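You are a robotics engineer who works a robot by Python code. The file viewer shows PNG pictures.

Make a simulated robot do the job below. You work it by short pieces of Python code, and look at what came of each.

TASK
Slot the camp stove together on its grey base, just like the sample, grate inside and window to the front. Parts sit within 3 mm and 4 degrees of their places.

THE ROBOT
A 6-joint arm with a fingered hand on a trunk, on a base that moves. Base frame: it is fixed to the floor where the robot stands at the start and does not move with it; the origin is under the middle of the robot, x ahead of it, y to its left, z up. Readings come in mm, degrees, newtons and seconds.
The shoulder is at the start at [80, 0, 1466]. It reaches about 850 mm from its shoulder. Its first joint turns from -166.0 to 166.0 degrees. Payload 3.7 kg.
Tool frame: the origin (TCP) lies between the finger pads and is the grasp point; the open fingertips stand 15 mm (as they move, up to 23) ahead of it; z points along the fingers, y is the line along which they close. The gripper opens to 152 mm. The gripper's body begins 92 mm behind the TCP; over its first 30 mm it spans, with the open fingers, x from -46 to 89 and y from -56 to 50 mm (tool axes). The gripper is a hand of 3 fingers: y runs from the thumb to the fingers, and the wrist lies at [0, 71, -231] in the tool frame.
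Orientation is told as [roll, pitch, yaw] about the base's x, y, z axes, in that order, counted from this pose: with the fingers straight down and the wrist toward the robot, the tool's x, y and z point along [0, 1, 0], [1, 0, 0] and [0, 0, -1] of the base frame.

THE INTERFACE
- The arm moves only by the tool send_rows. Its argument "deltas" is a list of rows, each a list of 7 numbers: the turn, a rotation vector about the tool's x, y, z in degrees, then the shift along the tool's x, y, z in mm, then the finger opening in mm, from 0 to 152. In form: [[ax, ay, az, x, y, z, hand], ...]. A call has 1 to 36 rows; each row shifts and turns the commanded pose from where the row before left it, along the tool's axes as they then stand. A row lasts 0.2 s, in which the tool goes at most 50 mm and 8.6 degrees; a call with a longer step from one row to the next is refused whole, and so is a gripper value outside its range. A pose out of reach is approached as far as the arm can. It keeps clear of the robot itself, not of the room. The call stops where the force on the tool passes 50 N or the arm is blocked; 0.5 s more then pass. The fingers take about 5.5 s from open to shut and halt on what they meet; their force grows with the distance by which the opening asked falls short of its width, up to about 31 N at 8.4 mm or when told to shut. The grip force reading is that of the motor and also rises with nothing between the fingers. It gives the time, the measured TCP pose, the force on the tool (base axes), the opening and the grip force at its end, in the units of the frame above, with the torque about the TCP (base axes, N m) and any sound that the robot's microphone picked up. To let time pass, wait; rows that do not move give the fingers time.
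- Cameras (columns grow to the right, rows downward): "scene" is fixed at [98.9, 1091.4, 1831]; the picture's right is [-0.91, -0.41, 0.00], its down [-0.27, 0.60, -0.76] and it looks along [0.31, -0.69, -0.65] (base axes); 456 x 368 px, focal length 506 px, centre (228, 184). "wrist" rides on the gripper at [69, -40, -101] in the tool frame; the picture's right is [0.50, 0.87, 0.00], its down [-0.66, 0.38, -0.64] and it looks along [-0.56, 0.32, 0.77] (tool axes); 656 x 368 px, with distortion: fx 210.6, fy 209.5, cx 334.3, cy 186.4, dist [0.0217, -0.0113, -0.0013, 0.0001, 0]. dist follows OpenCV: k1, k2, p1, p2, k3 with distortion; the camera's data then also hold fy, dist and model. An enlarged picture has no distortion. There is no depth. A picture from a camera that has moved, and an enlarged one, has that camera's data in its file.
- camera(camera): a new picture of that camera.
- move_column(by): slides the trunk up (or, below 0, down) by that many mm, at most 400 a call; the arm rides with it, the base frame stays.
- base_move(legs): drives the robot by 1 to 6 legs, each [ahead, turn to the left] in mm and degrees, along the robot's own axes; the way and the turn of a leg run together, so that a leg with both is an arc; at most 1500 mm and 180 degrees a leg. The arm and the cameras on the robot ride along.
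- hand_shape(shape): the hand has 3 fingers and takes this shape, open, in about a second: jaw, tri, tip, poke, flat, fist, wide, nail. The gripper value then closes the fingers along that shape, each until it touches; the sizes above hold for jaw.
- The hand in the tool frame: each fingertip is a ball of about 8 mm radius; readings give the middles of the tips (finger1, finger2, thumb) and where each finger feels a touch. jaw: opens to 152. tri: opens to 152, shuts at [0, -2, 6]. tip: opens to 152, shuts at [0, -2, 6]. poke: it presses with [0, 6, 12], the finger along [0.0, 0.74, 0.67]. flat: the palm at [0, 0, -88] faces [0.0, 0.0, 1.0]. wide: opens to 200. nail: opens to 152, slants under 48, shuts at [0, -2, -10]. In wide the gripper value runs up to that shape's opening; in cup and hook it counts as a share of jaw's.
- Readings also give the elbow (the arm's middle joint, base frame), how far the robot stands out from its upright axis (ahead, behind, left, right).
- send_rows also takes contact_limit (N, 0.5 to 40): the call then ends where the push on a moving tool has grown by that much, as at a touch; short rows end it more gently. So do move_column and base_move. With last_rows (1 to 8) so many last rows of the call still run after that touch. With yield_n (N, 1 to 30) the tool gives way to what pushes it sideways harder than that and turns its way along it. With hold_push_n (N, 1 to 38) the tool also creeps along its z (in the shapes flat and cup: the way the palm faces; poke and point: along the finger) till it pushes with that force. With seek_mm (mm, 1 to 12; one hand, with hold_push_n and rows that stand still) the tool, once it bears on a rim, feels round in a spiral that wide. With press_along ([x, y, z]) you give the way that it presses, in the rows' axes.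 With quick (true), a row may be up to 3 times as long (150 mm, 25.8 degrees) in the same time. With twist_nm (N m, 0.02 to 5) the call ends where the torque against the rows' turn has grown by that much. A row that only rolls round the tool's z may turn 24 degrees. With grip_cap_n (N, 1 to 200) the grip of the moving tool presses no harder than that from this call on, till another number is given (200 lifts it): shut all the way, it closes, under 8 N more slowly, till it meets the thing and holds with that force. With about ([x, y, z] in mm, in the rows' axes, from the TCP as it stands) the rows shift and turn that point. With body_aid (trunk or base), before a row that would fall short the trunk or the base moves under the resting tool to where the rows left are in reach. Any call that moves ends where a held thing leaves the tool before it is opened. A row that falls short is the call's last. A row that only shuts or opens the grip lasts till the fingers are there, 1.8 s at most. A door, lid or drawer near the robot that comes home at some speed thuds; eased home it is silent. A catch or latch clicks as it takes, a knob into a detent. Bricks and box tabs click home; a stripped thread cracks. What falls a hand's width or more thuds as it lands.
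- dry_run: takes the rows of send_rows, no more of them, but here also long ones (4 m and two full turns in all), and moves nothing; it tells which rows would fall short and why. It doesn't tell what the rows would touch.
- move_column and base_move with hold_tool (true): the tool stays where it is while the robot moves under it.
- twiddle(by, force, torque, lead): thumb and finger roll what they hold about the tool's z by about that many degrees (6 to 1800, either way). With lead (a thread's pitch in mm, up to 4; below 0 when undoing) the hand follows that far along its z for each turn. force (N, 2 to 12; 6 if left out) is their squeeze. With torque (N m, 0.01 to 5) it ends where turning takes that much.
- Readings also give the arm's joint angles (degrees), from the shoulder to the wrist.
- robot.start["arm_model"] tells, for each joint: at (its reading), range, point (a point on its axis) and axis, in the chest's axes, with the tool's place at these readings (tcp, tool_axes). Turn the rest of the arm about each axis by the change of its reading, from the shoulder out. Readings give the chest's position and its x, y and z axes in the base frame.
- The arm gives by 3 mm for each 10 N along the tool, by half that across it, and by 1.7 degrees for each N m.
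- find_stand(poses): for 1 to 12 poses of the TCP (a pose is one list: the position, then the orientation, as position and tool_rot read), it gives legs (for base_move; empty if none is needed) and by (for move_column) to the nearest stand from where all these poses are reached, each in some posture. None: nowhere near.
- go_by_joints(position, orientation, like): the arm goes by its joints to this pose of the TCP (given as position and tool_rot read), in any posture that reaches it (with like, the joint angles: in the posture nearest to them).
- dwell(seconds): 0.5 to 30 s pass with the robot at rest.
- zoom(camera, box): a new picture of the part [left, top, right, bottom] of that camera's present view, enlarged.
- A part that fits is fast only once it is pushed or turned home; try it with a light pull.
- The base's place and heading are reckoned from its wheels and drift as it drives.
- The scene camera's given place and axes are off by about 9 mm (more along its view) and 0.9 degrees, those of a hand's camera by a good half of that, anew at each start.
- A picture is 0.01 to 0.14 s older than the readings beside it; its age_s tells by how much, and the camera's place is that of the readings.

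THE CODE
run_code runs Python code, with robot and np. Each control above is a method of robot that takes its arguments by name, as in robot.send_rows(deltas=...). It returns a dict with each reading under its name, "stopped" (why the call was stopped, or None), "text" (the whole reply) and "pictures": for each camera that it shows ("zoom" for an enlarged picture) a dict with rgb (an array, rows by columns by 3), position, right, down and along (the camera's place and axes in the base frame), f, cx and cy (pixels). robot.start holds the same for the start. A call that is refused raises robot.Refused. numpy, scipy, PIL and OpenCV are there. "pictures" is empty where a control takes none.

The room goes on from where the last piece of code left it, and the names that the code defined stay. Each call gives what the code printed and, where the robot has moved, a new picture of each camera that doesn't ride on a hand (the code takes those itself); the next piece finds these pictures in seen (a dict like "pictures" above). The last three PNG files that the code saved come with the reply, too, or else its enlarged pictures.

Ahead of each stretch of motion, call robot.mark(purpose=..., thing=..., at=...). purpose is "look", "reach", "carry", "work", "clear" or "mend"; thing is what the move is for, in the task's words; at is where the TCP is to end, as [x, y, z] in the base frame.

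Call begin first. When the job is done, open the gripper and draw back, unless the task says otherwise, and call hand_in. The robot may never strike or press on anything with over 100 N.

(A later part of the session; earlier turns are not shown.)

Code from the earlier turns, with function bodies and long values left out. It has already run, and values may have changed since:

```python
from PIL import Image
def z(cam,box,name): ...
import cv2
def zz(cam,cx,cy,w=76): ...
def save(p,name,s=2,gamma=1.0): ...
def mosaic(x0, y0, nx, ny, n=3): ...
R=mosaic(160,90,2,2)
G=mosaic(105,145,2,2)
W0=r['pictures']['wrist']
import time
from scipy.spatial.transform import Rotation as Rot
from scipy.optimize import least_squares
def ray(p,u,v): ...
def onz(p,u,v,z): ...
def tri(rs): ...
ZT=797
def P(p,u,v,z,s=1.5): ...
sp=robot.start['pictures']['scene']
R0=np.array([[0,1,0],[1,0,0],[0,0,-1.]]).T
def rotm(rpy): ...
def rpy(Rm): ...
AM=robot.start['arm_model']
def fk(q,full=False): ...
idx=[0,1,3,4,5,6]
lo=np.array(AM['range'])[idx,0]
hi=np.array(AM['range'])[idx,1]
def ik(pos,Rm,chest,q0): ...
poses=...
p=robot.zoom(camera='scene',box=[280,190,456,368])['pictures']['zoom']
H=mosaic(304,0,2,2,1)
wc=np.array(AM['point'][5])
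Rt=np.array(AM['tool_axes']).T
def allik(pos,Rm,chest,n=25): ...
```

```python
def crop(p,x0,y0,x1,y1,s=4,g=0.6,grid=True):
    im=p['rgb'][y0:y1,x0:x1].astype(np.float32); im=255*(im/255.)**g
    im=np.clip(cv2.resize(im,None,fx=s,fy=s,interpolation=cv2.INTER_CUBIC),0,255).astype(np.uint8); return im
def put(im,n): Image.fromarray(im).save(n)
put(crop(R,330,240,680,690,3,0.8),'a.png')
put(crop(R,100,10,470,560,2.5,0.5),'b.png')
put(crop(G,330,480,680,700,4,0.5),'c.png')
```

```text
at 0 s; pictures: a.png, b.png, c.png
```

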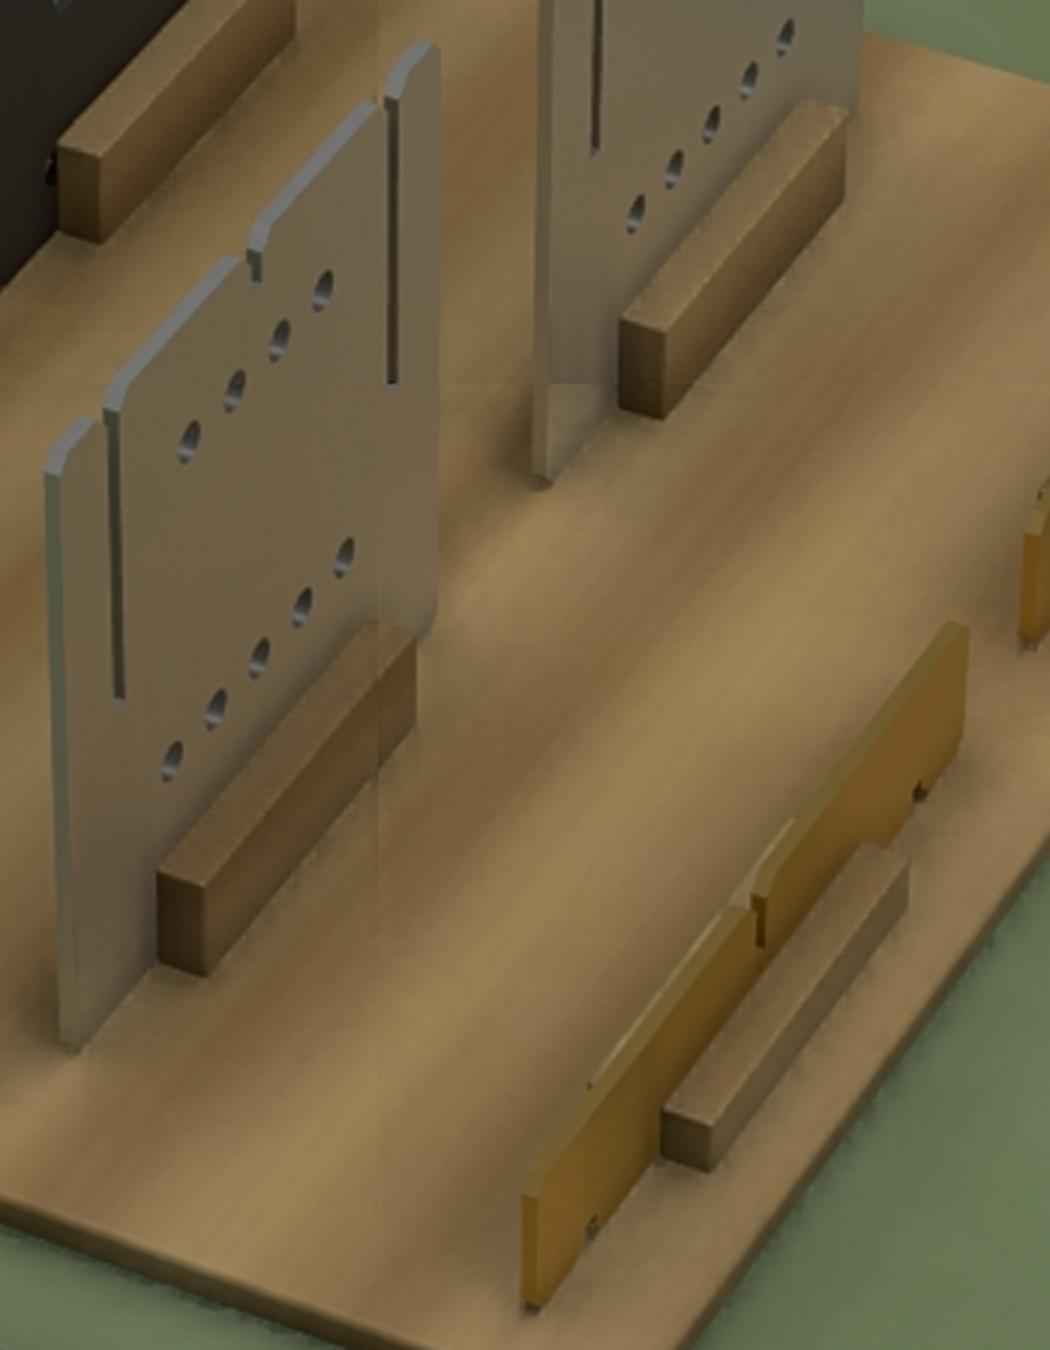

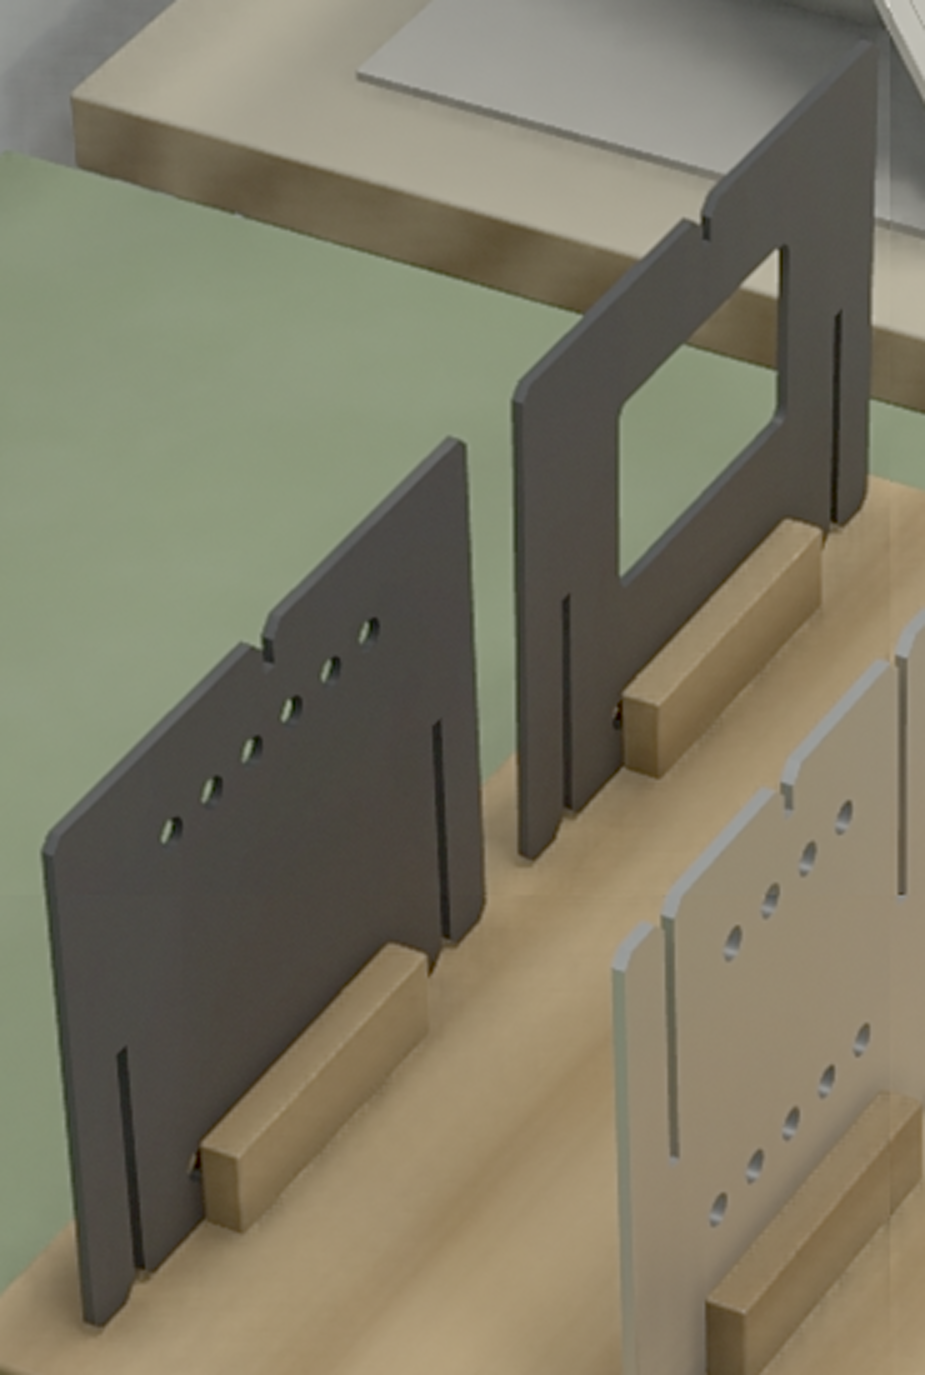

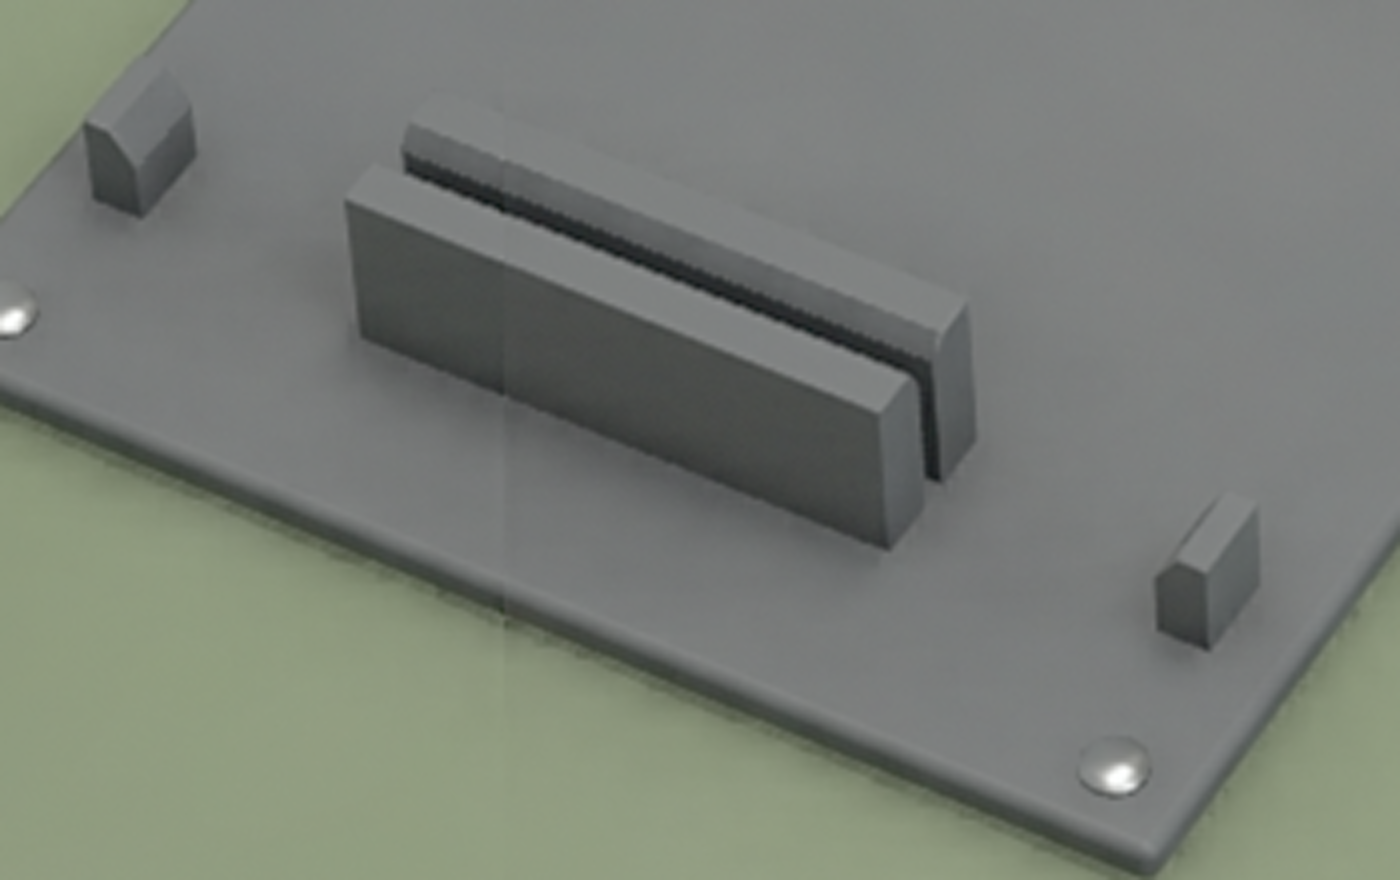

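```python
src=r'''
import numpy as np, cv2
from scipy.spatial.transform import Rotation as Rot
from scipy import ndimage as ndi
from PIL import Image
def T6(v):
    T=np.eye(4);T[:3,:3]=Rot.from_euler('xyz',v[3:6],degrees=True).as_matrix();T[:3,3]=v[:3];return T
def V6(T): return np.r_[T[:3,3],Rot.from_matrix(T[:3,:3]).as_euler('xyz',degrees=True)]
def ap(T,X): return X@T[:3,:3].T+T[:3,3]
inv=np.linalg.inv
def circ(u,v,r,n=12): a=np.arange(n)*2*np.pi/n; return np.c_[u+r*np.cos(a),v+r*np.sin(a)]
def outline(L,H,c,top,bot,sw,cw,ch):
    h=L/2;p=[(-h,c),(-h+c,0)]
    for u,d in bot: p+=[(u-sw/2-cw,0),(u-sw/2,ch),(u-sw/2,d),(u+sw/2,d),(u+sw/2,ch),(u+sw/2+cw,0)]
    p+=[(h-c,0),(h,c),(h,H-c),(h-c,H)]
    for u,d in top[::-1]: p+=[(u+sw/2+cw,H),(u+sw/2,H-ch),(u+sw/2,H-d),(u-sw/2,H-d),(u-sw/2,H-ch),(u-sw/2-cw,H)]
    p+=[(-h+c,H),(-h,H-c)]
    return np.array(p,float)
def rect(u0,u1,v0,v1): return np.array([(u0,v0),(u1,v0),(u1,v1),(u0,v1)],float)
def TR(R,t):
    T=np.eye(4);T[:3,:3]=R;T[:3,3]=t;return T
RZ90=np.array([[0,-1,0],[1,0,0],[0,0,1.]]);RXm=np.array([[1,0,0],[0,0,1],[0,-1,0.]])
def geom(kind,D):
    I=np.eye(4)
    if kind=='side':
        L=[outline(D['sL'],D['H'],D['c'],[(-D['ax'],D['sd']),(0,D['nd']),(D['ax'],D['sd'])],[],D['sw'],D['cw'],D['ch'])]
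        L+=[circ(k*D['p1'],D['h1'],D['r']) for k in (-1.5,-.5,.5,1.5)]+[circ(k*D['p2'],D['h2'],D['r']) for k in (-2,-1,0,1,2)]
        return [(L,D['t'],I)]
    if kind in('back','win'):
        L=[outline(D['wL'],D['H'],D['c'],[(0,D['nd'])],[(-D['ay'],D['wd']),(D['ay'],D['wd'])],D['sw'],D['cw'],D['ch'])]
        L+=[circ(k*D['p3'],D['h3'],D['r']) for k in (-2.5,-1.5,-.5,.5,1.5,2.5)]
        if kind=='back': L+=[circ(k*D['p3'],D['h4'],D['r']) for k in (-2.5,-1.5,-.5,.5,1.5,2.5)]
        else:
            a,b,c,k=D['ww'],D['w0'],D['w1'],2
            L+=[np.array([(-a+k,b),(a-k,b),(a,b+k),(a,c-k),(a-k,c),(-a+k,c),(-a,c-k),(-a,b+k)])]
        return [(L,D['t'],I)]
    if kind=='b1': return [([outline(D['b1L'],D['bH'],D['bc'],[(0,D['bd'])],[(-D['ay'],D['bn']),(D['ay'],D['bn'])],D['sw'],D['bcw'],D['bch'])],D['t'],I)]
    if kind=='b2': return [([outline(D['b2L'],D['bH'],D['bc'],[],[(-D['ax'],D['bn']),(0,D['bd']),(D['ax'],D['bn'])],D['sw'],D['bcw'],D['bch'])],D['t'],I)]
    if kind=='grate':
        L=[rect(-D['gL']/2,D['gL']/2,-D['gW']/2,D['gW']/2)]
        for s in(-1,1):
            for k in range(3):
                u=s*(D['g0']+k*D['gp']);L.append(rect(u-D['gs']/2,u+D['gs']/2,-D['gl']/2,D['gl']/2))
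        return [(L,D['gt'],TR(RXm,[0,0,D['gt']/2])),([rect(-D['tL']/2,D['tL']/2,D['gt'],D['tH'])],D['tt'],I)]
    if kind=='base':
        S=[([rect(-D['BX']/2,D['BX']/2,-D['BY']/2,D['BY']/2)],D['Bt'],TR(RXm,[0,0,-D['Bt']/2]))]
        for s in(-1,1):
            for e in(-1,1):
                g=D['rg']/2;w=D['rw'];h=D['rH']
                S.append(([np.array([(e*g,0),(e*(g+w),0),(e*(g+w),h),(e*(g+D['rc']),h),(e*g,h-D['rch'])])],D['rL'],TR(RZ90,[0,s*D['ay'],0])))
                g=D['kx'];w=D['kw'];h=D['kH']
                S.append(([np.array([(e*g,0),(e*(g+w),0),(e*(g+w),h),(e*(g+D['kc']),h),(e*g,h-D['kch'])])],D['kL'],TR(np.eye(3),[0,s*D['ay'],0])))
        return S
def edges(S):
    E=[];sid=[]
    for i,(L,t,T) in enumerate(S):
        for l in L:
            n=len(l);a=np.c_[l[:,0],np.full(n,-t/2),l[:,1]];b=a+[0,t,0]
            e=[np.stack([a,np.roll(a,-1,0)],1),np.stack([b,np.roll(b,-1,0)],1)]
            if n<=5: e.append(np.stack([a,b],1))
            e=np.concatenate(e);E.append(ap(T,e));sid+=[i]*len(e)
    return np.concatenate(E),np.array(sid)
class Rec(dict):
    def __init__(s,d): super().__init__(d);s.used=set()
    def __getitem__(s,k): s.used.add(k);return dict.__getitem__(s,k)
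def occluded(X,o,solids):
    occ=np.zeros(len(X),bool)
    fr=np.r_[0.002,0.005,0.01,0.02,np.linspace(0.04,0.98,24)]
    for L,t,T in solids:
        Ti=inv(T);x=ap(Ti,X);c=ap(Ti,o);d=c-x
        mn=L[0].min(0);mx=L[0].max(0)
        lo=np.array([mn[0],-t/2+.03,mn[1]]);hi=np.array([mx[0],t/2-.03,mx[1]])
        with np.errstate(all='ignore'): a=(lo-x)/d;b=(hi-x)/d
        s0=np.maximum(np.minimum(a,b).max(1),0);s1=np.minimum(np.maximum(a,b).min(1),1)
        k=np.where((s1>s0)&~occ)[0]
        if not len(k): continue
        sc=12;m=np.zeros((int((mx[1]-mn[1])*sc)+5,int((mx[0]-mn[0])*sc)+5),np.uint8)
        for j,l in enumerate(L): cv2.fillPoly(m,[np.round(((l-mn)*sc+2)*16).astype(np.int32)],1 if j==0 else 0,shift=4)
        m=cv2.erode(m,np.ones((3,3),np.uint8),iterations=2)
        s=s0[k,None]+(s1-s0)[k,None]*fr
        p=x[k,None]+d[k,None]*s[...,None]
        iu=np.clip(np.round((p[...,0]-mn[0])*sc+2).astype(int),0,m.shape[1]-1);iv=np.clip(np.round((p[...,2]-mn[1])*sc+2).astype(int),0,m.shape[0]-1)
        occ[k]=m[iv,iu].any(1)
    return occ
class M:
    D={};Dsig={};D0={};X={};X0={};Xsig={};views={}
def setX(n,v,sig): M.X[n]=np.array(v,float);M.X0[n]=np.array(v,float);M.Xsig[n]=np.array(sig,float)*np.ones(6)
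def camT(v,X):
    if v['cam']=='scene': return v['T']@T6(X['cs'])
    return toolT(v,X)@v['Tc']@T6(X['cw'])
def toolT(v,X): return T6(X[v['stand']])@v['tool']@T6(X[v['noise']])
def objT(v,name,X):
    if name.startswith('h_'): return toolT(v,X)@T6([0,0,0,180,0,0])@T6(X[name])
    if name.startswith('on_'): return T6(X['base'])@T6(X[name])
    if name.startswith('sm_'): return T6(X['sbase'])@T6(X[name])
    return T6(X[name])
def deps(v,name):
    d={name,'cs' if v['cam']=='scene' else 'cw'}
    if v['cam']!='scene' or name.startswith('h_'): d|={v['stand'],v['noise']}
    if name.startswith('on_'): d.add('base')
    if name.startswith('sm_'): d.add('sbase')
    return d
def pj(v,Xc): return np.stack([v['cx']+v['f']*Xc[...,0]/Xc[...,2],v['cy']+v['f']*Xc[...,1]/Xc[...,2]],-1)
def proj(v,Xw): return pj(v,ap(inv(camT(v,M.X)),np.array(Xw,float)))
def samples(v,only=None):
    C=camT(v,M.X);Ci=inv(C);solids=[];out={}
    G={n:geom(k,M.D) for n,k in v['objs'].items()}
    for n in G: T=objT(v,n,M.X);solids+=[(L,t,T@S) for L,t,S in G[n]]
    h,w=v['rgb'].shape[:2]
    for n,k in v['objs'].items():
        if only is not None and n not in only: continue
        E,sid=edges(G[n]);ln=np.linalg.norm(E[:,1]-E[:,0],axis=1);m=np.maximum(1,(ln/2.0).astype(int))
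        if k=='base': m[sid==0]=0
        ei=np.repeat(np.arange(len(E)),m);fr=np.concatenate([(np.arange(j)+.5)/max(j,1) for j in m])
        ok=(ln[ei]<5)|((fr*ln[ei]>1.2)&((1-fr)*ln[ei]>1.2));ei=ei[ok];fr=fr[ok]
        T=objT(v,n,M.X);dE=E[ei,1]-E[ei,0];Xw=ap(T,E[ei,0]+dE*fr[:,None]);X2=ap(T,E[ei,0]+dE*fr[:,None]+.1*dE/np.maximum(ln[ei,None],1e-6))
        Xc=ap(Ci,Xw);uv=pj(v,Xc);tg=pj(v,ap(Ci,X2))-uv;tg/=np.linalg.norm(tg,axis=1)[:,None]+1e-12
        ok=(Xc[:,2]>20)&(uv[:,0]>8)&(uv[:,0]<w-8)&(uv[:,1]>8)&(uv[:,1]<h-8)
        if 'mask' in v: ok[ok]=v['mask'][uv[ok,1].astype(int),uv[ok,0].astype(int)]
        ok[ok]=~occluded(Xw[ok],C[:3,3],solids)
        if ok.sum(): out[n]=dict(ei=ei[ok],fr=fr[ok],uv=uv[ok],n=np.c_[-tg[ok,1],tg[ok,0]])
    return out
def match(v,rng,thr=1.2,only=None):
    if 'sm' not in v: v['sm']=cv2.GaussianBlur((255*(v['rgb']/255.)**.6).astype(np.float32),(0,0),0.7)
    S=samples(v,only);st=np.arange(-rng-1,rng+1.01,.25)
    if only is None or 'obs' not in v: v['obs']={}
    for n,s in S.items():
        if n in v.get('skip',()): continue
        tg=np.c_[s['n'][:,1],-s['n'][:,0]];pr=0
        for a in(-1.2,0,1.2):
            p=(s['uv']+a*tg)[:,None]+s['n'][:,None]*st[None,:,None]-.5
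            pr=pr+cv2.remap(v['sm'],p[...,0].astype(np.float32),p[...,1].astype(np.float32),cv2.INTER_CUBIC)/3
        g=ndi.gaussian_filter1d(pr,2,axis=1,order=1)*4
        y=g@np.array([.3,.59,.11]);g=np.sqrt(y**2+.3*((g-y[...,None])**2).mean(2))
        pk=(g[:,1:-1]>=g[:,:-2])&(g[:,1:-1]>g[:,2:])&(g[:,1:-1]>thr)&(g[:,1:-1]>.33*g.max(1)[:,None])&(np.abs(st[1:-1])<=rng)
        c=np.where(pk,np.abs(st[1:-1]),1e3);j=c.argmin(1)+1;ok=c.min(1)<1e2;i=np.arange(len(j))
        off=st[j]+.25*.5*(g[i,j-1]-g[i,j+1])/np.minimum(g[i,j-1]-2*g[i,j]+g[i,j+1],-1e-9)
        if ok.sum()>3: v['obs'][n]=dict(ei=s['ei'][ok],fr=s['fr'][ok],n=s['n'][ok],m=(s['uv']+s['n']*off[:,None])[ok],w=np.minimum(1,g[i,j]/4)[ok],tot=len(ok))
        else: v['obs'].pop(n,None)
def resid(v,n,o,E,X):
    x=E[o['ei'],0]*(1-o['fr'][:,None])+E[o['ei'],1]*o['fr'][:,None]
    return ((pj(v,ap(inv(camT(v,X))@objT(v,n,X),x))-o['m'])*o['n']).sum(1)
def solve(vs,fx,fd=(),c=1.0,it=3,sig=2.0):
    col={};N=0
    for n in fx: col[n]=N;N+=6
    for d in fd: col['D'+d]=N;N+=1
    for _ in range(it):
        A=np.zeros((N,N));b=np.zeros(N);EE={}
        for vn in vs:
            v=M.views[vn]
            for n,o in v['obs'].items():
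                k=v['objs'][n]
                if k not in EE:
                    r=Rec(M.D);E=edges(geom(k,r))[0];EE[k]=(E,{d:edges(geom(k,{**M.D,d:M.D[d]+.01}))[0] for d in r.used if d in fd})
                E,dE=EE[k];r=resid(v,n,o,E,M.X);J=[];I=[]
                for d in deps(v,n):
                    if d in col:
                        for j in range(6):
                            x=M.X[d].copy();x[j]+=1e-3;J.append((resid(v,n,o,E,{**M.X,d:x})-r)/1e-3);I.append(col[d]+j)
                for d,E2 in dE.items(): J.append((resid(v,n,o,E2,M.X)-r)/.01);I.append(col['D'+d])
                if not J: continue
                J=np.array(J).T;w=o['w']/(1+(r/c)**2)/sig**2
                A[np.ix_(I,I)]+=J.T@(J*w[:,None]);b[I]-=J.T@(w*r)
        for n in fx:
            i=np.arange(6)+col[n];A[i,i]+=1/M.Xsig[n]**2;b[i]-=(M.X[n]-M.X0[n])/M.Xsig[n]**2
        for d in fd:
            i=col['D'+d];s=M.Dsig.get(d,2.);A[i,i]+=1/s**2;b[i]-=(M.D[d]-M.D0[d])/s**2
        dx=np.linalg.solve(A,b)
        for n in fx: M.X[n]=M.X[n]+dx[col[n]:col[n]+6]
        for d in fd: M.D[d]+=dx[col['D'+d]]
    sd=np.sqrt(np.diag(inv(A)));M.sd={n:sd[col[n]:col[n]+6] for n in fx}
def fit(vs,fx,fd=(),rngs=(8,5,3,2,2),only=None):
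    for r in rngs:
        for vn in vs: match(M.views[vn],r,only=only)
        solve(vs,fx,fd,c=max(.5,r/3))
def report(vs):
    for vn in vs:
        v=M.views[vn];print(vn,' '.join('%s:%d/%d %.2f'%(n,len(o['ei']),o['tot'],np.median(np.abs(resid(v,n,o,edges(geom(v['objs'][n],M.D))[0],M.X)))) for n,o in v['obs'].items()))
def overlay(vn,name,box=None,s=1.5,g=.6,only=None,dots=True):
    v=M.views[vn];h,w=v['rgb'].shape[:2];S=samples(v,only)
    if box is None: box=(0,0,w,h)
    elif isinstance(box,str):
        uv=np.concatenate([q['uv'] for q in S.values()]);box=(*np.maximum(uv.min(0)-30,0).astype(int),*np.minimum(uv.max(0)+30,[w,h]).astype(int))
        s=min(1300/(box[2]-box[0]),1000/(box[3]-box[1]),4)
    x0,y0,x1,y1=box;im=(255*(v['rgb'][y0:y1,x0:x1]/255.)**g).astype(np.uint8);im=cv2.resize(im,None,fx=s,fy=s,interpolation=cv2.INTER_CUBIC if s>1 else cv2.INTER_AREA)
    if dots:
        for q in S.values():
            for u in q['uv']: cv2.circle(im,(int(((u[0]-x0)*s-.5)*16),int(((u[1]-y0)*s-.5)*16)),12,(255,0,0),-1,cv2.LINE_AA,4)
    Image.fromarray(im).save(name)
'''
open('mf.py','w').write(src);exec(src)
M.D=dict(t=3,H=128,c=3,sL=136,wL=164,ax=50,ay=64.3,sd=64,wd=64,nd=10,sw=4.2,cw=3,ch=4,r=3.5,p1=18,h1=104,p2=17,h2=40,p3=18,h3=14,h4=104,ww=37,w0=42,w1=94,
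 b1L=170,b2L=142,bH=28,bc=2,bd=14,bn=5,bcw=3,bch=3,gL=119.3,gW=89.5,g0=22,gp=12,gs=3.5,gl=68,gt=3,tL=27,tH=25,tt=3,
 BX=166,BY=197,Bt=4,rg=4.4,rw=7.2,rH=22,rc=2,rch=3,rL=71,kx=68.5,kw=6,kH=12,kc=3,kch=4,kL=12)
M.D0=dict(M.D)
def camM(p):
    Rm=np.c_[p['right'],p['down'],p['along']];u,_,vt=np.linalg.svd(Rm);return TR(u@vt,p['position'])
def stitch(cam,tiles,f,cx,cy,w,h):
    acc=np.zeros((h,w,3),np.float32);ws=np.zeros((h,w),np.float32)
    for b in tiles:
        r=robot.zoom(camera=cam,box=[float(x) for x in b]);p=r['pictures']['zoom'];k=f/p['f'];hh,ww=p['rgb'].shape[:2]
        A=np.array([[k,0,cx-k*p['cx']+.5*k-.5],[0,k,cy-k*p['cy']+.5*k-.5]])
        wt=np.outer(np.minimum(np.minimum(np.arange(hh),np.arange(hh)[::-1]),25),np.minimum(np.minimum(np.arange(ww),np.arange(ww)[::-1]),25)).astype(np.float32)
        wt=cv2.warpAffine(wt,A,(w,h));acc+=cv2.warpAffine(p['rgb'].astype(np.float32),A,(w,h),flags=cv2.INTER_CUBIC,borderMode=cv2.BORDER_REPLICATE)*wt[...,None];ws+=wt
    return dict(cam=cam,rgb=np.clip(acc/np.maximum(ws,1e-6)[...,None],0,255).astype(np.uint8),f=f,cx=cx,cy=cy,T=camM(p),mask=cv2.erode((ws>0).astype(np.uint8),np.ones((15,15)))>0)
def sceneview(x0,y0,nx,ny):
    W=76;Hh=W*368/456
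    tiles=[(x0+i*70,y0+j*55,x0+i*70+W,y0+j*55+Hh) for i in range(nx) for j in range(ny)]
    return stitch('scene',tiles,3033.2,(228-x0)*6,(184-y0)*6,(70*nx+6)*6,(55*ny+6)*6)
t0=time.time();v=sceneview(0,85,5,4);print(time.time()-t0)
setX('cs',[0]*6,[8,8,12,.8,.8,.8]);setX('cw',[0]*6,[5,5,7,.6,.6,.6])
fl=[30,30,30,.02,.02,5];up=[30,30,30,2,.05,3]
setX('base',[582.6,203.6,801,0,0,-4],fl);setX('grate',[883.6,48.6,797,0,0,4.6],fl)
for n,x,y in [('back',713.6,-32.3),('win',698.6,-217),('s1',595.8,-31.6),('s2',582.6,-209),('b1',497.2,-20.5),('b2',484,-204.3)]: setX(n,[x,y,804.5,0,0,-94],up)
KIND=dict(base='base',grate='grate',back='back',win='win',s1='side',s2='side',b1='b1',b2='b2')
v['objs']=dict(KIND);M.views['sc0']=v
overlay('sc0','a.png','auto')
```

```text
13.441121101379395
at 0 s; pictures: a.png
```

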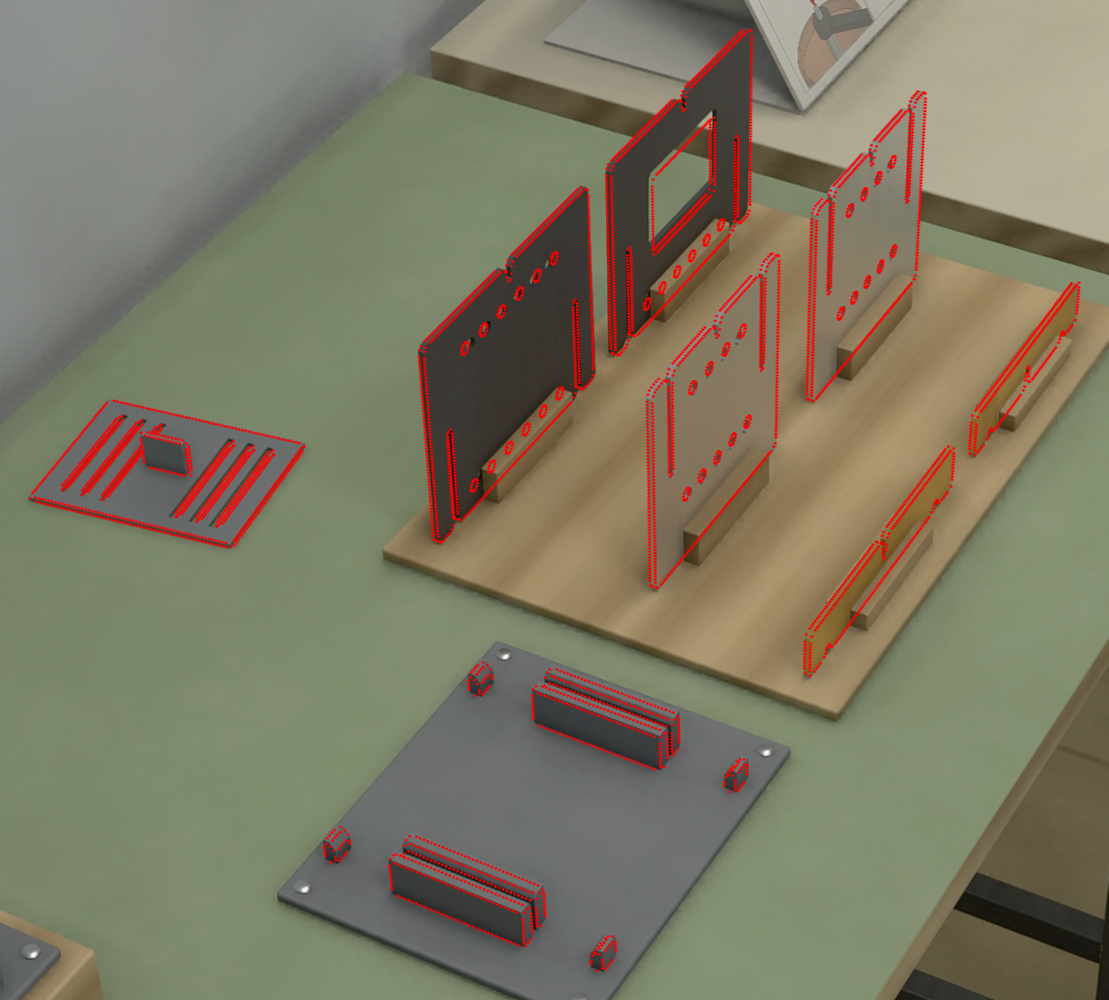

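```python
_geom0=geom
def geom(kind,D):
    if kind in('hold','holdb'):
        h=21 if kind=='hold' else 11
        return [([rect(-37,37,-1,h)],9.5,TR(np.eye(3),[0,s*6.5,0])) for s in(-1,1)]
    return _geom0(kind,D)
M.D.update(w0=48,w1=100,g0=21,gp=11.5,gl=72,p3=16.5,h3=16);M.D0=dict(M.D)
PL=['back','win','s1','s2','b1','b2']
HOLD={'H'+n:('holdb' if n in('b1','b2') else 'hold') for n in PL}
def synchold():
    for n in PL:
        x=M.X[n].copy();x[3:5]=0;setX('H'+n,x,1)
synchold()
v['objs'].update(HOLD);v['skip']=set(HOLD)
setX('sbase',[813.5,483,834,0,0,-4],fl)
def nominal(n):
    D=M.D
    return dict(s1=[0,D['ay'],0,0,0,0],s2=[0,-D['ay'],0,0,0,0],back=[D['ax'],0,0,0,0,-90],win=[-D['ax'],0,0,0,0,-90],grate=[0,0,D['rH'],0,0,-90],b1=[0,0,D['H']-D['nd']-D['bn'],0,0,-90],b2=[0,0,D['H']-D['nd']-D['bn'],0,0,0])[n]
SM={'sbase':'base'}
for n in PL+['grate']: setX('sm_'+n,nominal(n),[.02,.02,5 if n in('grate','b1','b2') else .02,.01,.01,.01]);SM['sm_'+n]=KIND[n]
v['objs'].update(SM)
overlay('sc0','a.png','auto',only=SM)
fd=[d for d in M.D if d not in('BX','BY','Bt')]
fit(['sc0'],list(KIND),fd,rngs=(4,3,3,2,2,1.5),only=KIND);report(['sc0'])
print({k:round(x,2) for k,x in M.D.items()});
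for n in KIND: print(n,M.X[n])
overlay('sc0','b.png','auto',only=PL)
```

```text
sc0 base:596/606 0.19 grate:924/964 0.10 back:574/582 0.11 win:672/684 0.13 s1:534/538 0.13 s2:531/534 0.11 b1:231/236 0.11 b2:188/196 0.13
{'t': np.float64(2.97), 'H': np.float64(127.94), 'c': np.float64(2.92), 'sL': np.float64(135.71), 'wL': np.float64(165.2), 'ax': np.float64(49.86), 'ay': np.float64(64.81), 'sd': np.float64(64.07), 'wd': np.float64(63.83), 'nd': np.float64(10.05), 'sw': np.float64(3.72), 'cw': np.float64(3.46), 'ch': np.float64(3.67), 'r': np.float64(3.14), 'p1': np.float64(15.99), 'h1': np.float64(102.89), 'p2': np.float64(15.94), 'h2': np.float64(39.86), 'p3': np.float64(16.17), 'h3': np.float64(16.93), 'h4': np.float64(103.29), 'ww': np.float64(39.96), 'w0': np.float64(48.88), 'w1': np.float64(98.69), 'b1L': np.float64(169.63), 'b2L': np.float64(141.08), 'bH': np.float64(29.13), 'bc': np.float64(2.84), 'bd': np.float64(14.17), 'bn': np.float64(5.48), 'bcw': np.float64(3.1), 'bch': np.float64(3.46), 'gL': np.float64(119.43), 'gW': np.float64(90.98), 'g0': np.float64(20.54), 'gp': np.float64(11.73), 'gs': np.float64(3.69), 'gl': np.float64(71.09), 'gt': np.float64(2.65), 'tL': np.float64(26.76), 'tH': np.float64(23.13), 'tt': np.float64(0.43), 'BX': 166, 'BY': 197, 'Bt': 4, 'rg': np.float64(3.02), 'rw': np.float64(8.52), 'rH': np.float64(23.31), 'rc': np.float64(2.07), 'rch': np.float64(5.63), 'rL': np.float64(70.91), 'kx': np.float64(68.28), 'kw': np.float64(6.77), 'kH': np.float64(13.28), 'kc': np.float64(2.88), 'kch': np.float64(5.39), 'kL': np.float64(11.97)}
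base [583.97 200.7  798.61   0.     0.    -4.04]
grate [882.43  51.02 799.65   0.     0.     4.49]
back [715.07 -37.14 801.12  -0.65  -0.   -94.02]
win [ 700.82 -218.51  803.43    0.73   -0.01  -94.02]
s1 [594.99 -30.92 804.26  -0.62   0.   -94.02]
s2 [ 581.66 -208.09  805.5    -0.6     0.    -94.05]
b1 [497.23 -20.13 803.76  -0.68   0.   -94.07]
b2 [ 485.37 -208.44  800.39   -0.67    0.    -94.01]
at 0 s; pictures: a.png, b.png
```

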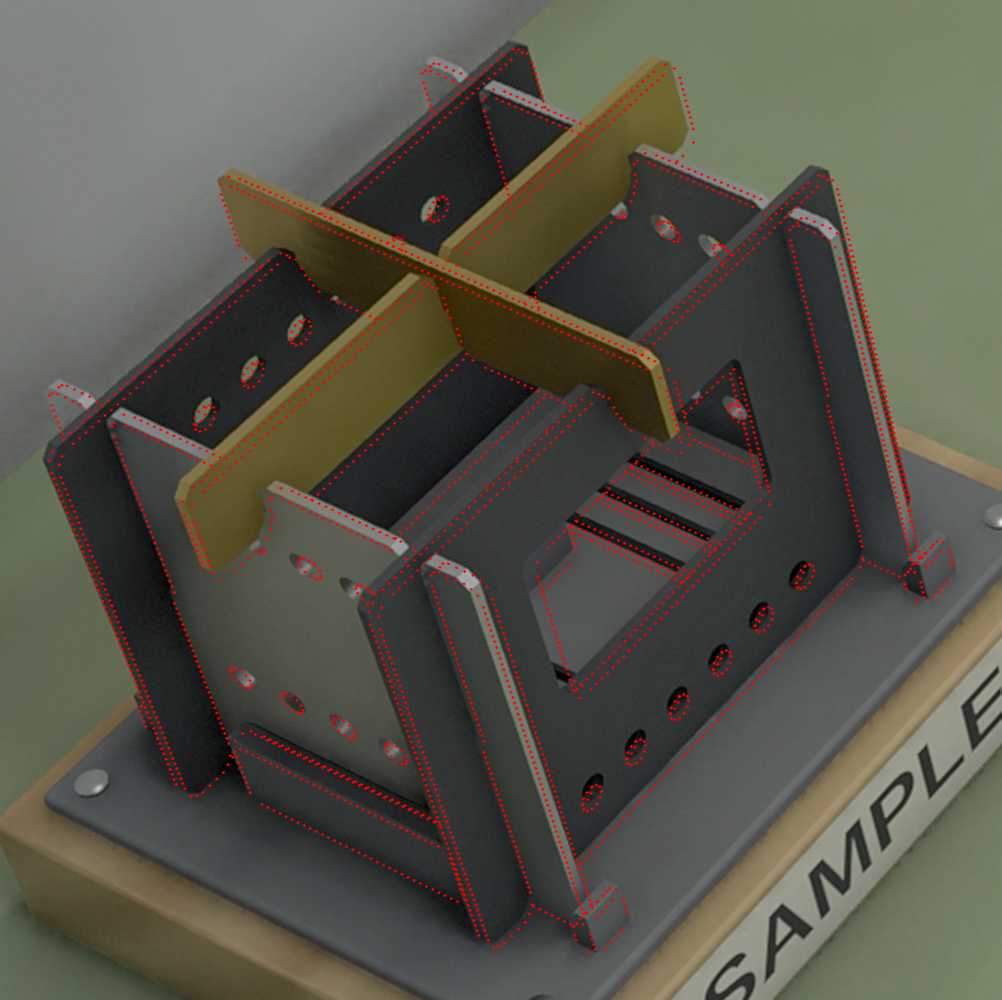

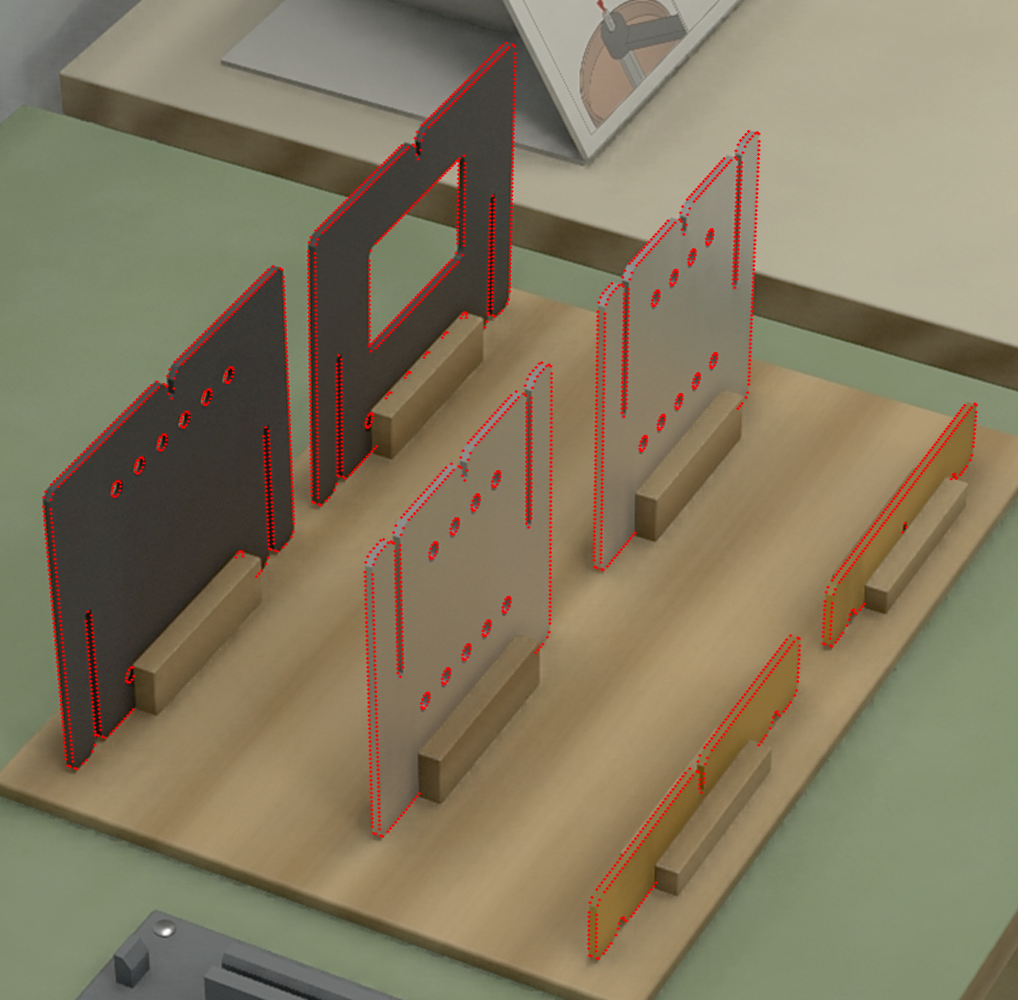

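```python
M.D['tt']=M.D0['tt']=3;M.Dsig.update(tt=.3,rg=.5,gt=.3);M.D['rg']=M.D0['rg']=3.8;M.D['gt']=3
fit(['sc0'],['sbase'],(),rngs=(6,4,3,2),only=SM)
M.X['sm_grate'][2]=24
fit(['sc0'],list(SM),(),rngs=(3,3,2),only=SM)
ALLN=list(KIND)+list(SM)
fit(['sc0'],ALLN+['cs'],fd,rngs=(2,2,1.5));report(['sc0'])
def pD(): print(' '.join('%s=%.2f'%kv for kv in M.D.items()))
pD()
for n in ALLN+['cs']: print(n,M.X[n])
overlay('sc0','a.png','auto',only=SM)
overlay('sc0','b.png','auto',only=['base','grate'])
r=robot.zoom(camera='wrist',box=[0,0,164,92]);print({k:x for k,x in r.items() if k!='pictures'});print({k:x for k,x in r['pictures']['zoom'].items() if k!='rgb'})
r=robot.zoom(camera='wrist',box=[492,276,656,368]);print({k:x for k,x in r['pictures']['zoom'].items() if k!='rgb'})
```

```text
sc0 base:603/608 0.20 grate:900/960 0.08 back:556/566 0.12 win:648/655 0.18 s1:527/532 0.15 s2:522/526 0.15 b1:226/232 0.12 b2:172/188 0.10 sbase:159/170 0.25 sm_back:352/374 0.28 sm_win:653/697 0.25 sm_s1:348/361 0.31 sm_s2:306/320 0.63 sm_b1:244/244 0.24 sm_b2:203/203 0.34 sm_grate:229/236 0.17
t=3.07 H=128.58 c=2.80 sL=135.84 wL=164.41 ax=49.96 ay=64.54 sd=64.35 wd=64.13 nd=10.04 sw=3.85 cw=3.44 ch=3.70 r=3.15 p1=15.85 h1=103.33 p2=15.94 h2=39.80 p3=16.03 h3=16.65 h4=103.83 ww=39.66 w0=49.37 w1=99.15 b1L=168.67 b2L=139.99 bH=29.87 bc=3.08 bd=14.08 bn=5.55 bcw=3.55 bch=3.71 gL=121.18 gW=91.38 g0=20.83 gp=11.91 gs=3.67 gl=71.18 gt=2.73 tL=25.51 tH=24.62 tt=2.95 BX=166.00 BY=197.00 Bt=4.00 rg=3.52 rw=8.24 rH=23.51 rc=1.76 rch=5.89 rL=71.22 kx=68.61 kw=6.85 kH=13.22 kc=2.99 kch=5.10 kL=11.87
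base [587.24 204.38 800.    -0.    -0.    -4.52]
grate [890.96  46.03 796.02   0.    -0.     3.94]
back [718.01 -35.1  802.04   0.08  -0.   -94.48]
win [ 702.86 -216.68  803.17    1.36    0.    -94.47]
s1 [598.95 -31.29 801.72   0.05   0.01 -94.34]
s2 [ 585.14 -210.08  801.26    0.05    0.01  -94.39]
b1 [499.98 -17.39 802.01   0.4   -0.   -94.49]
b2 [ 487.58 -207.04  796.73    0.24    0.    -94.43]
sbase [819.   484.63 839.74  -0.     0.    -4.64]
sm_back [ 49.99  -0.    -0.01   0.     0.   -90.  ]
sm_win [-49.99   0.01   0.    -0.    -0.   -90.  ]
sm_s1 [ 0.   64.31 -0.   -0.    0.   -0.  ]
sm_s2 [ -0.   -64.31   0.     0.    -0.     0.  ]
sm_b1 [ -0.    -0.   112.88  -0.    -0.   -90.  ]
sm_b2 [ -0.    -0.   113.36  -0.     0.     0.  ]
sm_grate [  0.     0.    23.75   0.    -0.   -90.  ]
cs [ 2.39 -0.03 -3.92 -0.04 -0.22  0.62]
{'stopped': None, 'text': '3.28 times; it has an f, cx and cy of its own', '3.28 times; it has an f, cx and cy of its own': ''}
{'position': array([ 165.6, -397.1, 1113.1]), 'right': array([0.87, 0.5 , 0.  ]), 'down': array([ 0.38, -0.66,  0.64]), 'along': array([ 0.32, -0.56, -0.77]), 'f': 690.1, 'cx': 1207.5, 'cy': 676.0, 'age_s': 0.043}
{'position': array([ 165.6, -397.1, 1113.1]), 'right': array([0.87, 0.5 , 0.  ]), 'down': array([ 0.38, -0.66,  0.64]), 'along': array([ 0.32, -0.56, -0.77]), 'f': 730.9, 'cx': -542.0, 'cy': -310.5, 'age_s': 0.043}
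at 0 s; pictures: a.png, b.png
```

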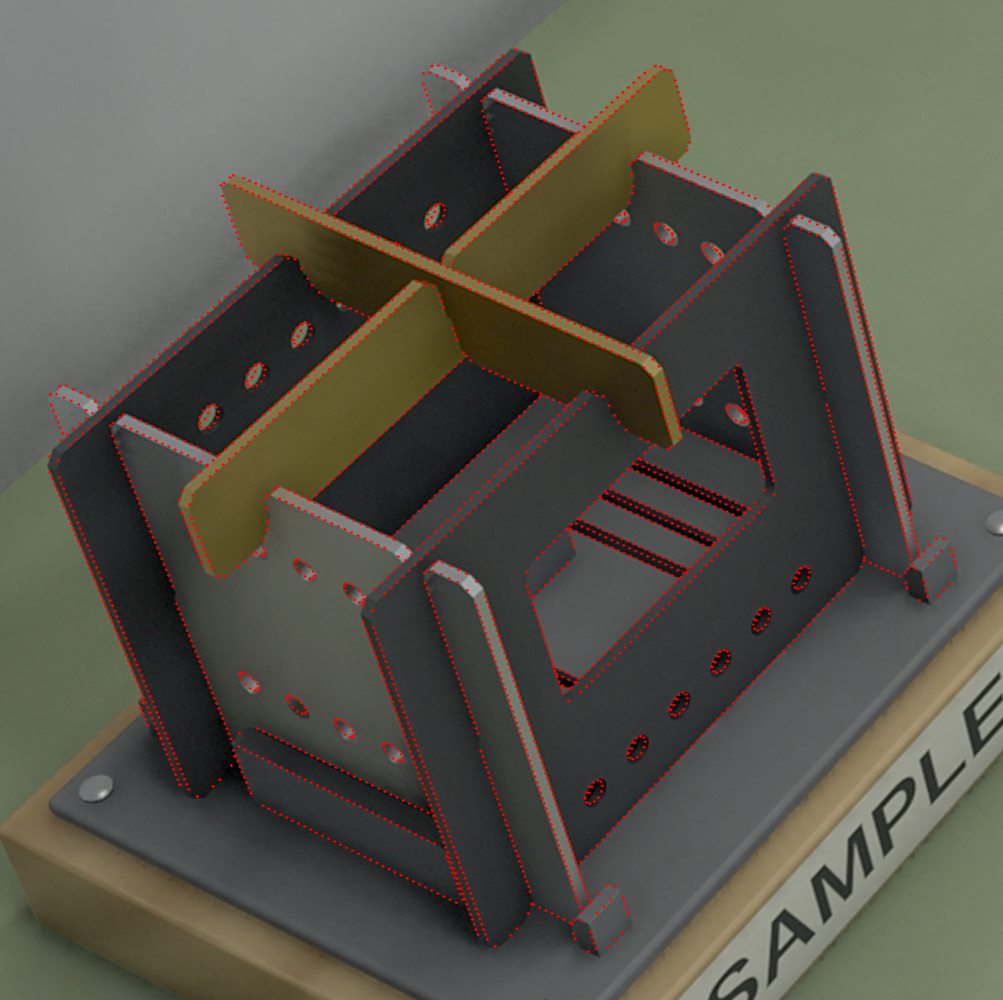

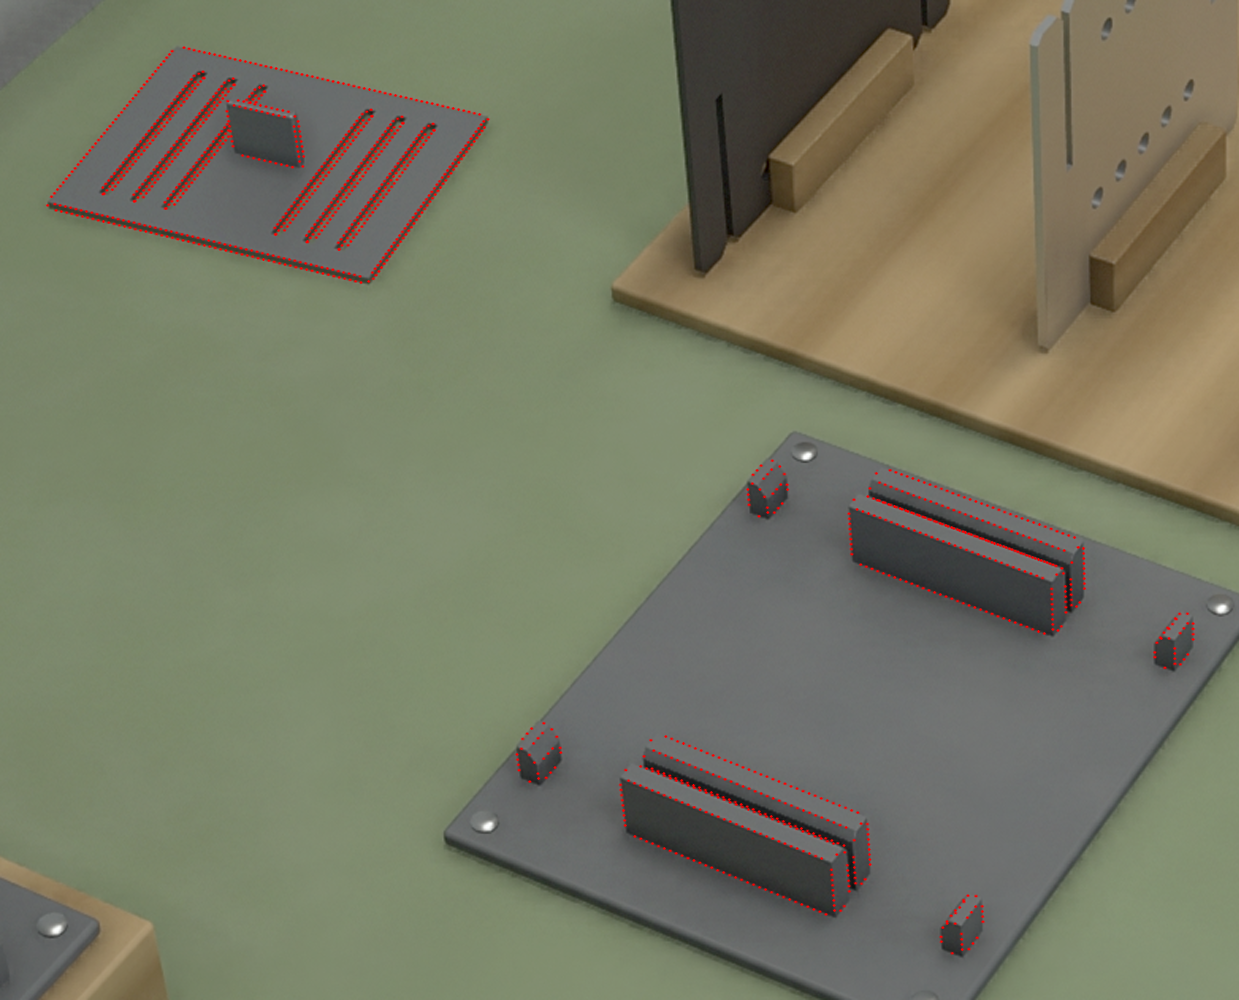

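```python
from scipy.interpolate import PchipInterpolator, BSpline
Tc=inv(TR(np.array(AM['tool_axes']).T,[0,0,0]))@camM(W0);u,_,vt=np.linalg.svd(Tc[:3,:3]);Tc=TR(u@vt,[69,-40.3,-100.7])
def pose(p,r): return TR(rotm(r if np.ndim(r) else [0,0,r]),p)
def show(T): return np.r_[T[:3,3],rpy(T[:3,:3])]
def cur(): return camM(robot.camera(camera='wrist')['pictures']['wrist'])@inv(Tc)
STAND='st0';setX('st0',[0]*6,[.01,.01,.01,.001,.001,.001])
def wristview(name,objs,tiles=None,skip=()):
    if tiles is None: tiles=[(x,y,x+150,y+84) for x in np.linspace(0,506,5) for y in np.linspace(0,284,5)]
    v=stitch('wrist',tiles,800.,1330.,730.,2620,1440);v['Tc']=Tc;v['tool']=v['T']@inv(Tc);v['stand']=STAND;v['noise']='n_'+name
    setX('n_'+name,[0]*6,[.15,.15,.15,.03,.03,.03]);v['objs']=dict(objs);v['skip']=set(skip)|set(HOLD);v['mask0']=v['mask'].copy();M.views[name]=v;return v
def jq(T,base,hz,q0):
    B=T6([base[0],base[1],hz,0,0,base[2]]);L=inv(B)@T
    return ik(L[:3,3],L[:3,:3],np.zeros(3),q0)
A=(241,38,18)
qp=[0,30,0,70,-40,-90,-100];qn=[0,30,0,70,40,-90,100]
for n,T,hz,q0 in [('grate',pose([888,46,815],94),1216,qp),('grate up',pose([888,46,865],94),1216,qp),('gplace',pose([587,204,842],175.5),1466,qp),
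  ('s1',pose([599,-31,920],175.5),1466,qn),('s1up',pose([599,-31,990],175.5),1466,qn),('s2',pose([585,-210,920],175.5),1466,qn),('far',pose([592,268,985],-94.5),1466,qn),('near',pose([582,140,975],-94.5),1466,qn),('win',pose([703,-217,920],175.5),1466,qn),('winup',pose([703,-217,1075],175.5),1466,qn)]:
    print(n,*jq(T,A,hz,q0))
w=wristview('w0',{**KIND,**HOLD});synchold();overlay('w0','a.png',(1700,0,2620,900),1.2)
print(show(cur()))
```

```text
grate [ 12.59  56.84   0.    37.95 -40.12 -94.57 -92.  ] 1.5187156795776682e-13
grate up [  12.6    57.5     0.     47.39  -41.1  -102.25  -98.64] 2.1754803055917964e-12
gplace [ -18.33   -7.77    0.     94.36  -29.72  -57.93 -129.62] 4.3036555956354167e-13
s1 [ 40.66 -11.46   0.   114.74  12.74 -65.27 160.51] 1.916599152360734e-12
s1up [ 40.66  -8.57   0.   127.81  11.71 -80.87 164.03] 8.704083012649207e-13
s2 [ 71.54   5.77   0.    96.33  30.1  -75.44 130.3 ] 1.8629319323682117e-13
far [ -8.56   2.95   0.   114.3   33.48 -93.19 130.31] 4.3900466918766065e-13
near [  16.52   -4.4     0.    120.25   41.67 -105.88  111.48] 2.2372586402412795e-11
win [ 59.    20.85   0.    74.82  25.18 -64.01 138.82] 4.155850870094487e-13
winup [ 59.01  27.13   0.    99.33  22.5  -92.28 151.4 ] 4.1690075963165253e-13
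[ 205.91 -466.11 1012.41   -0.01   -0.01   -0.01]
at 0 s; pictures: a.png
```

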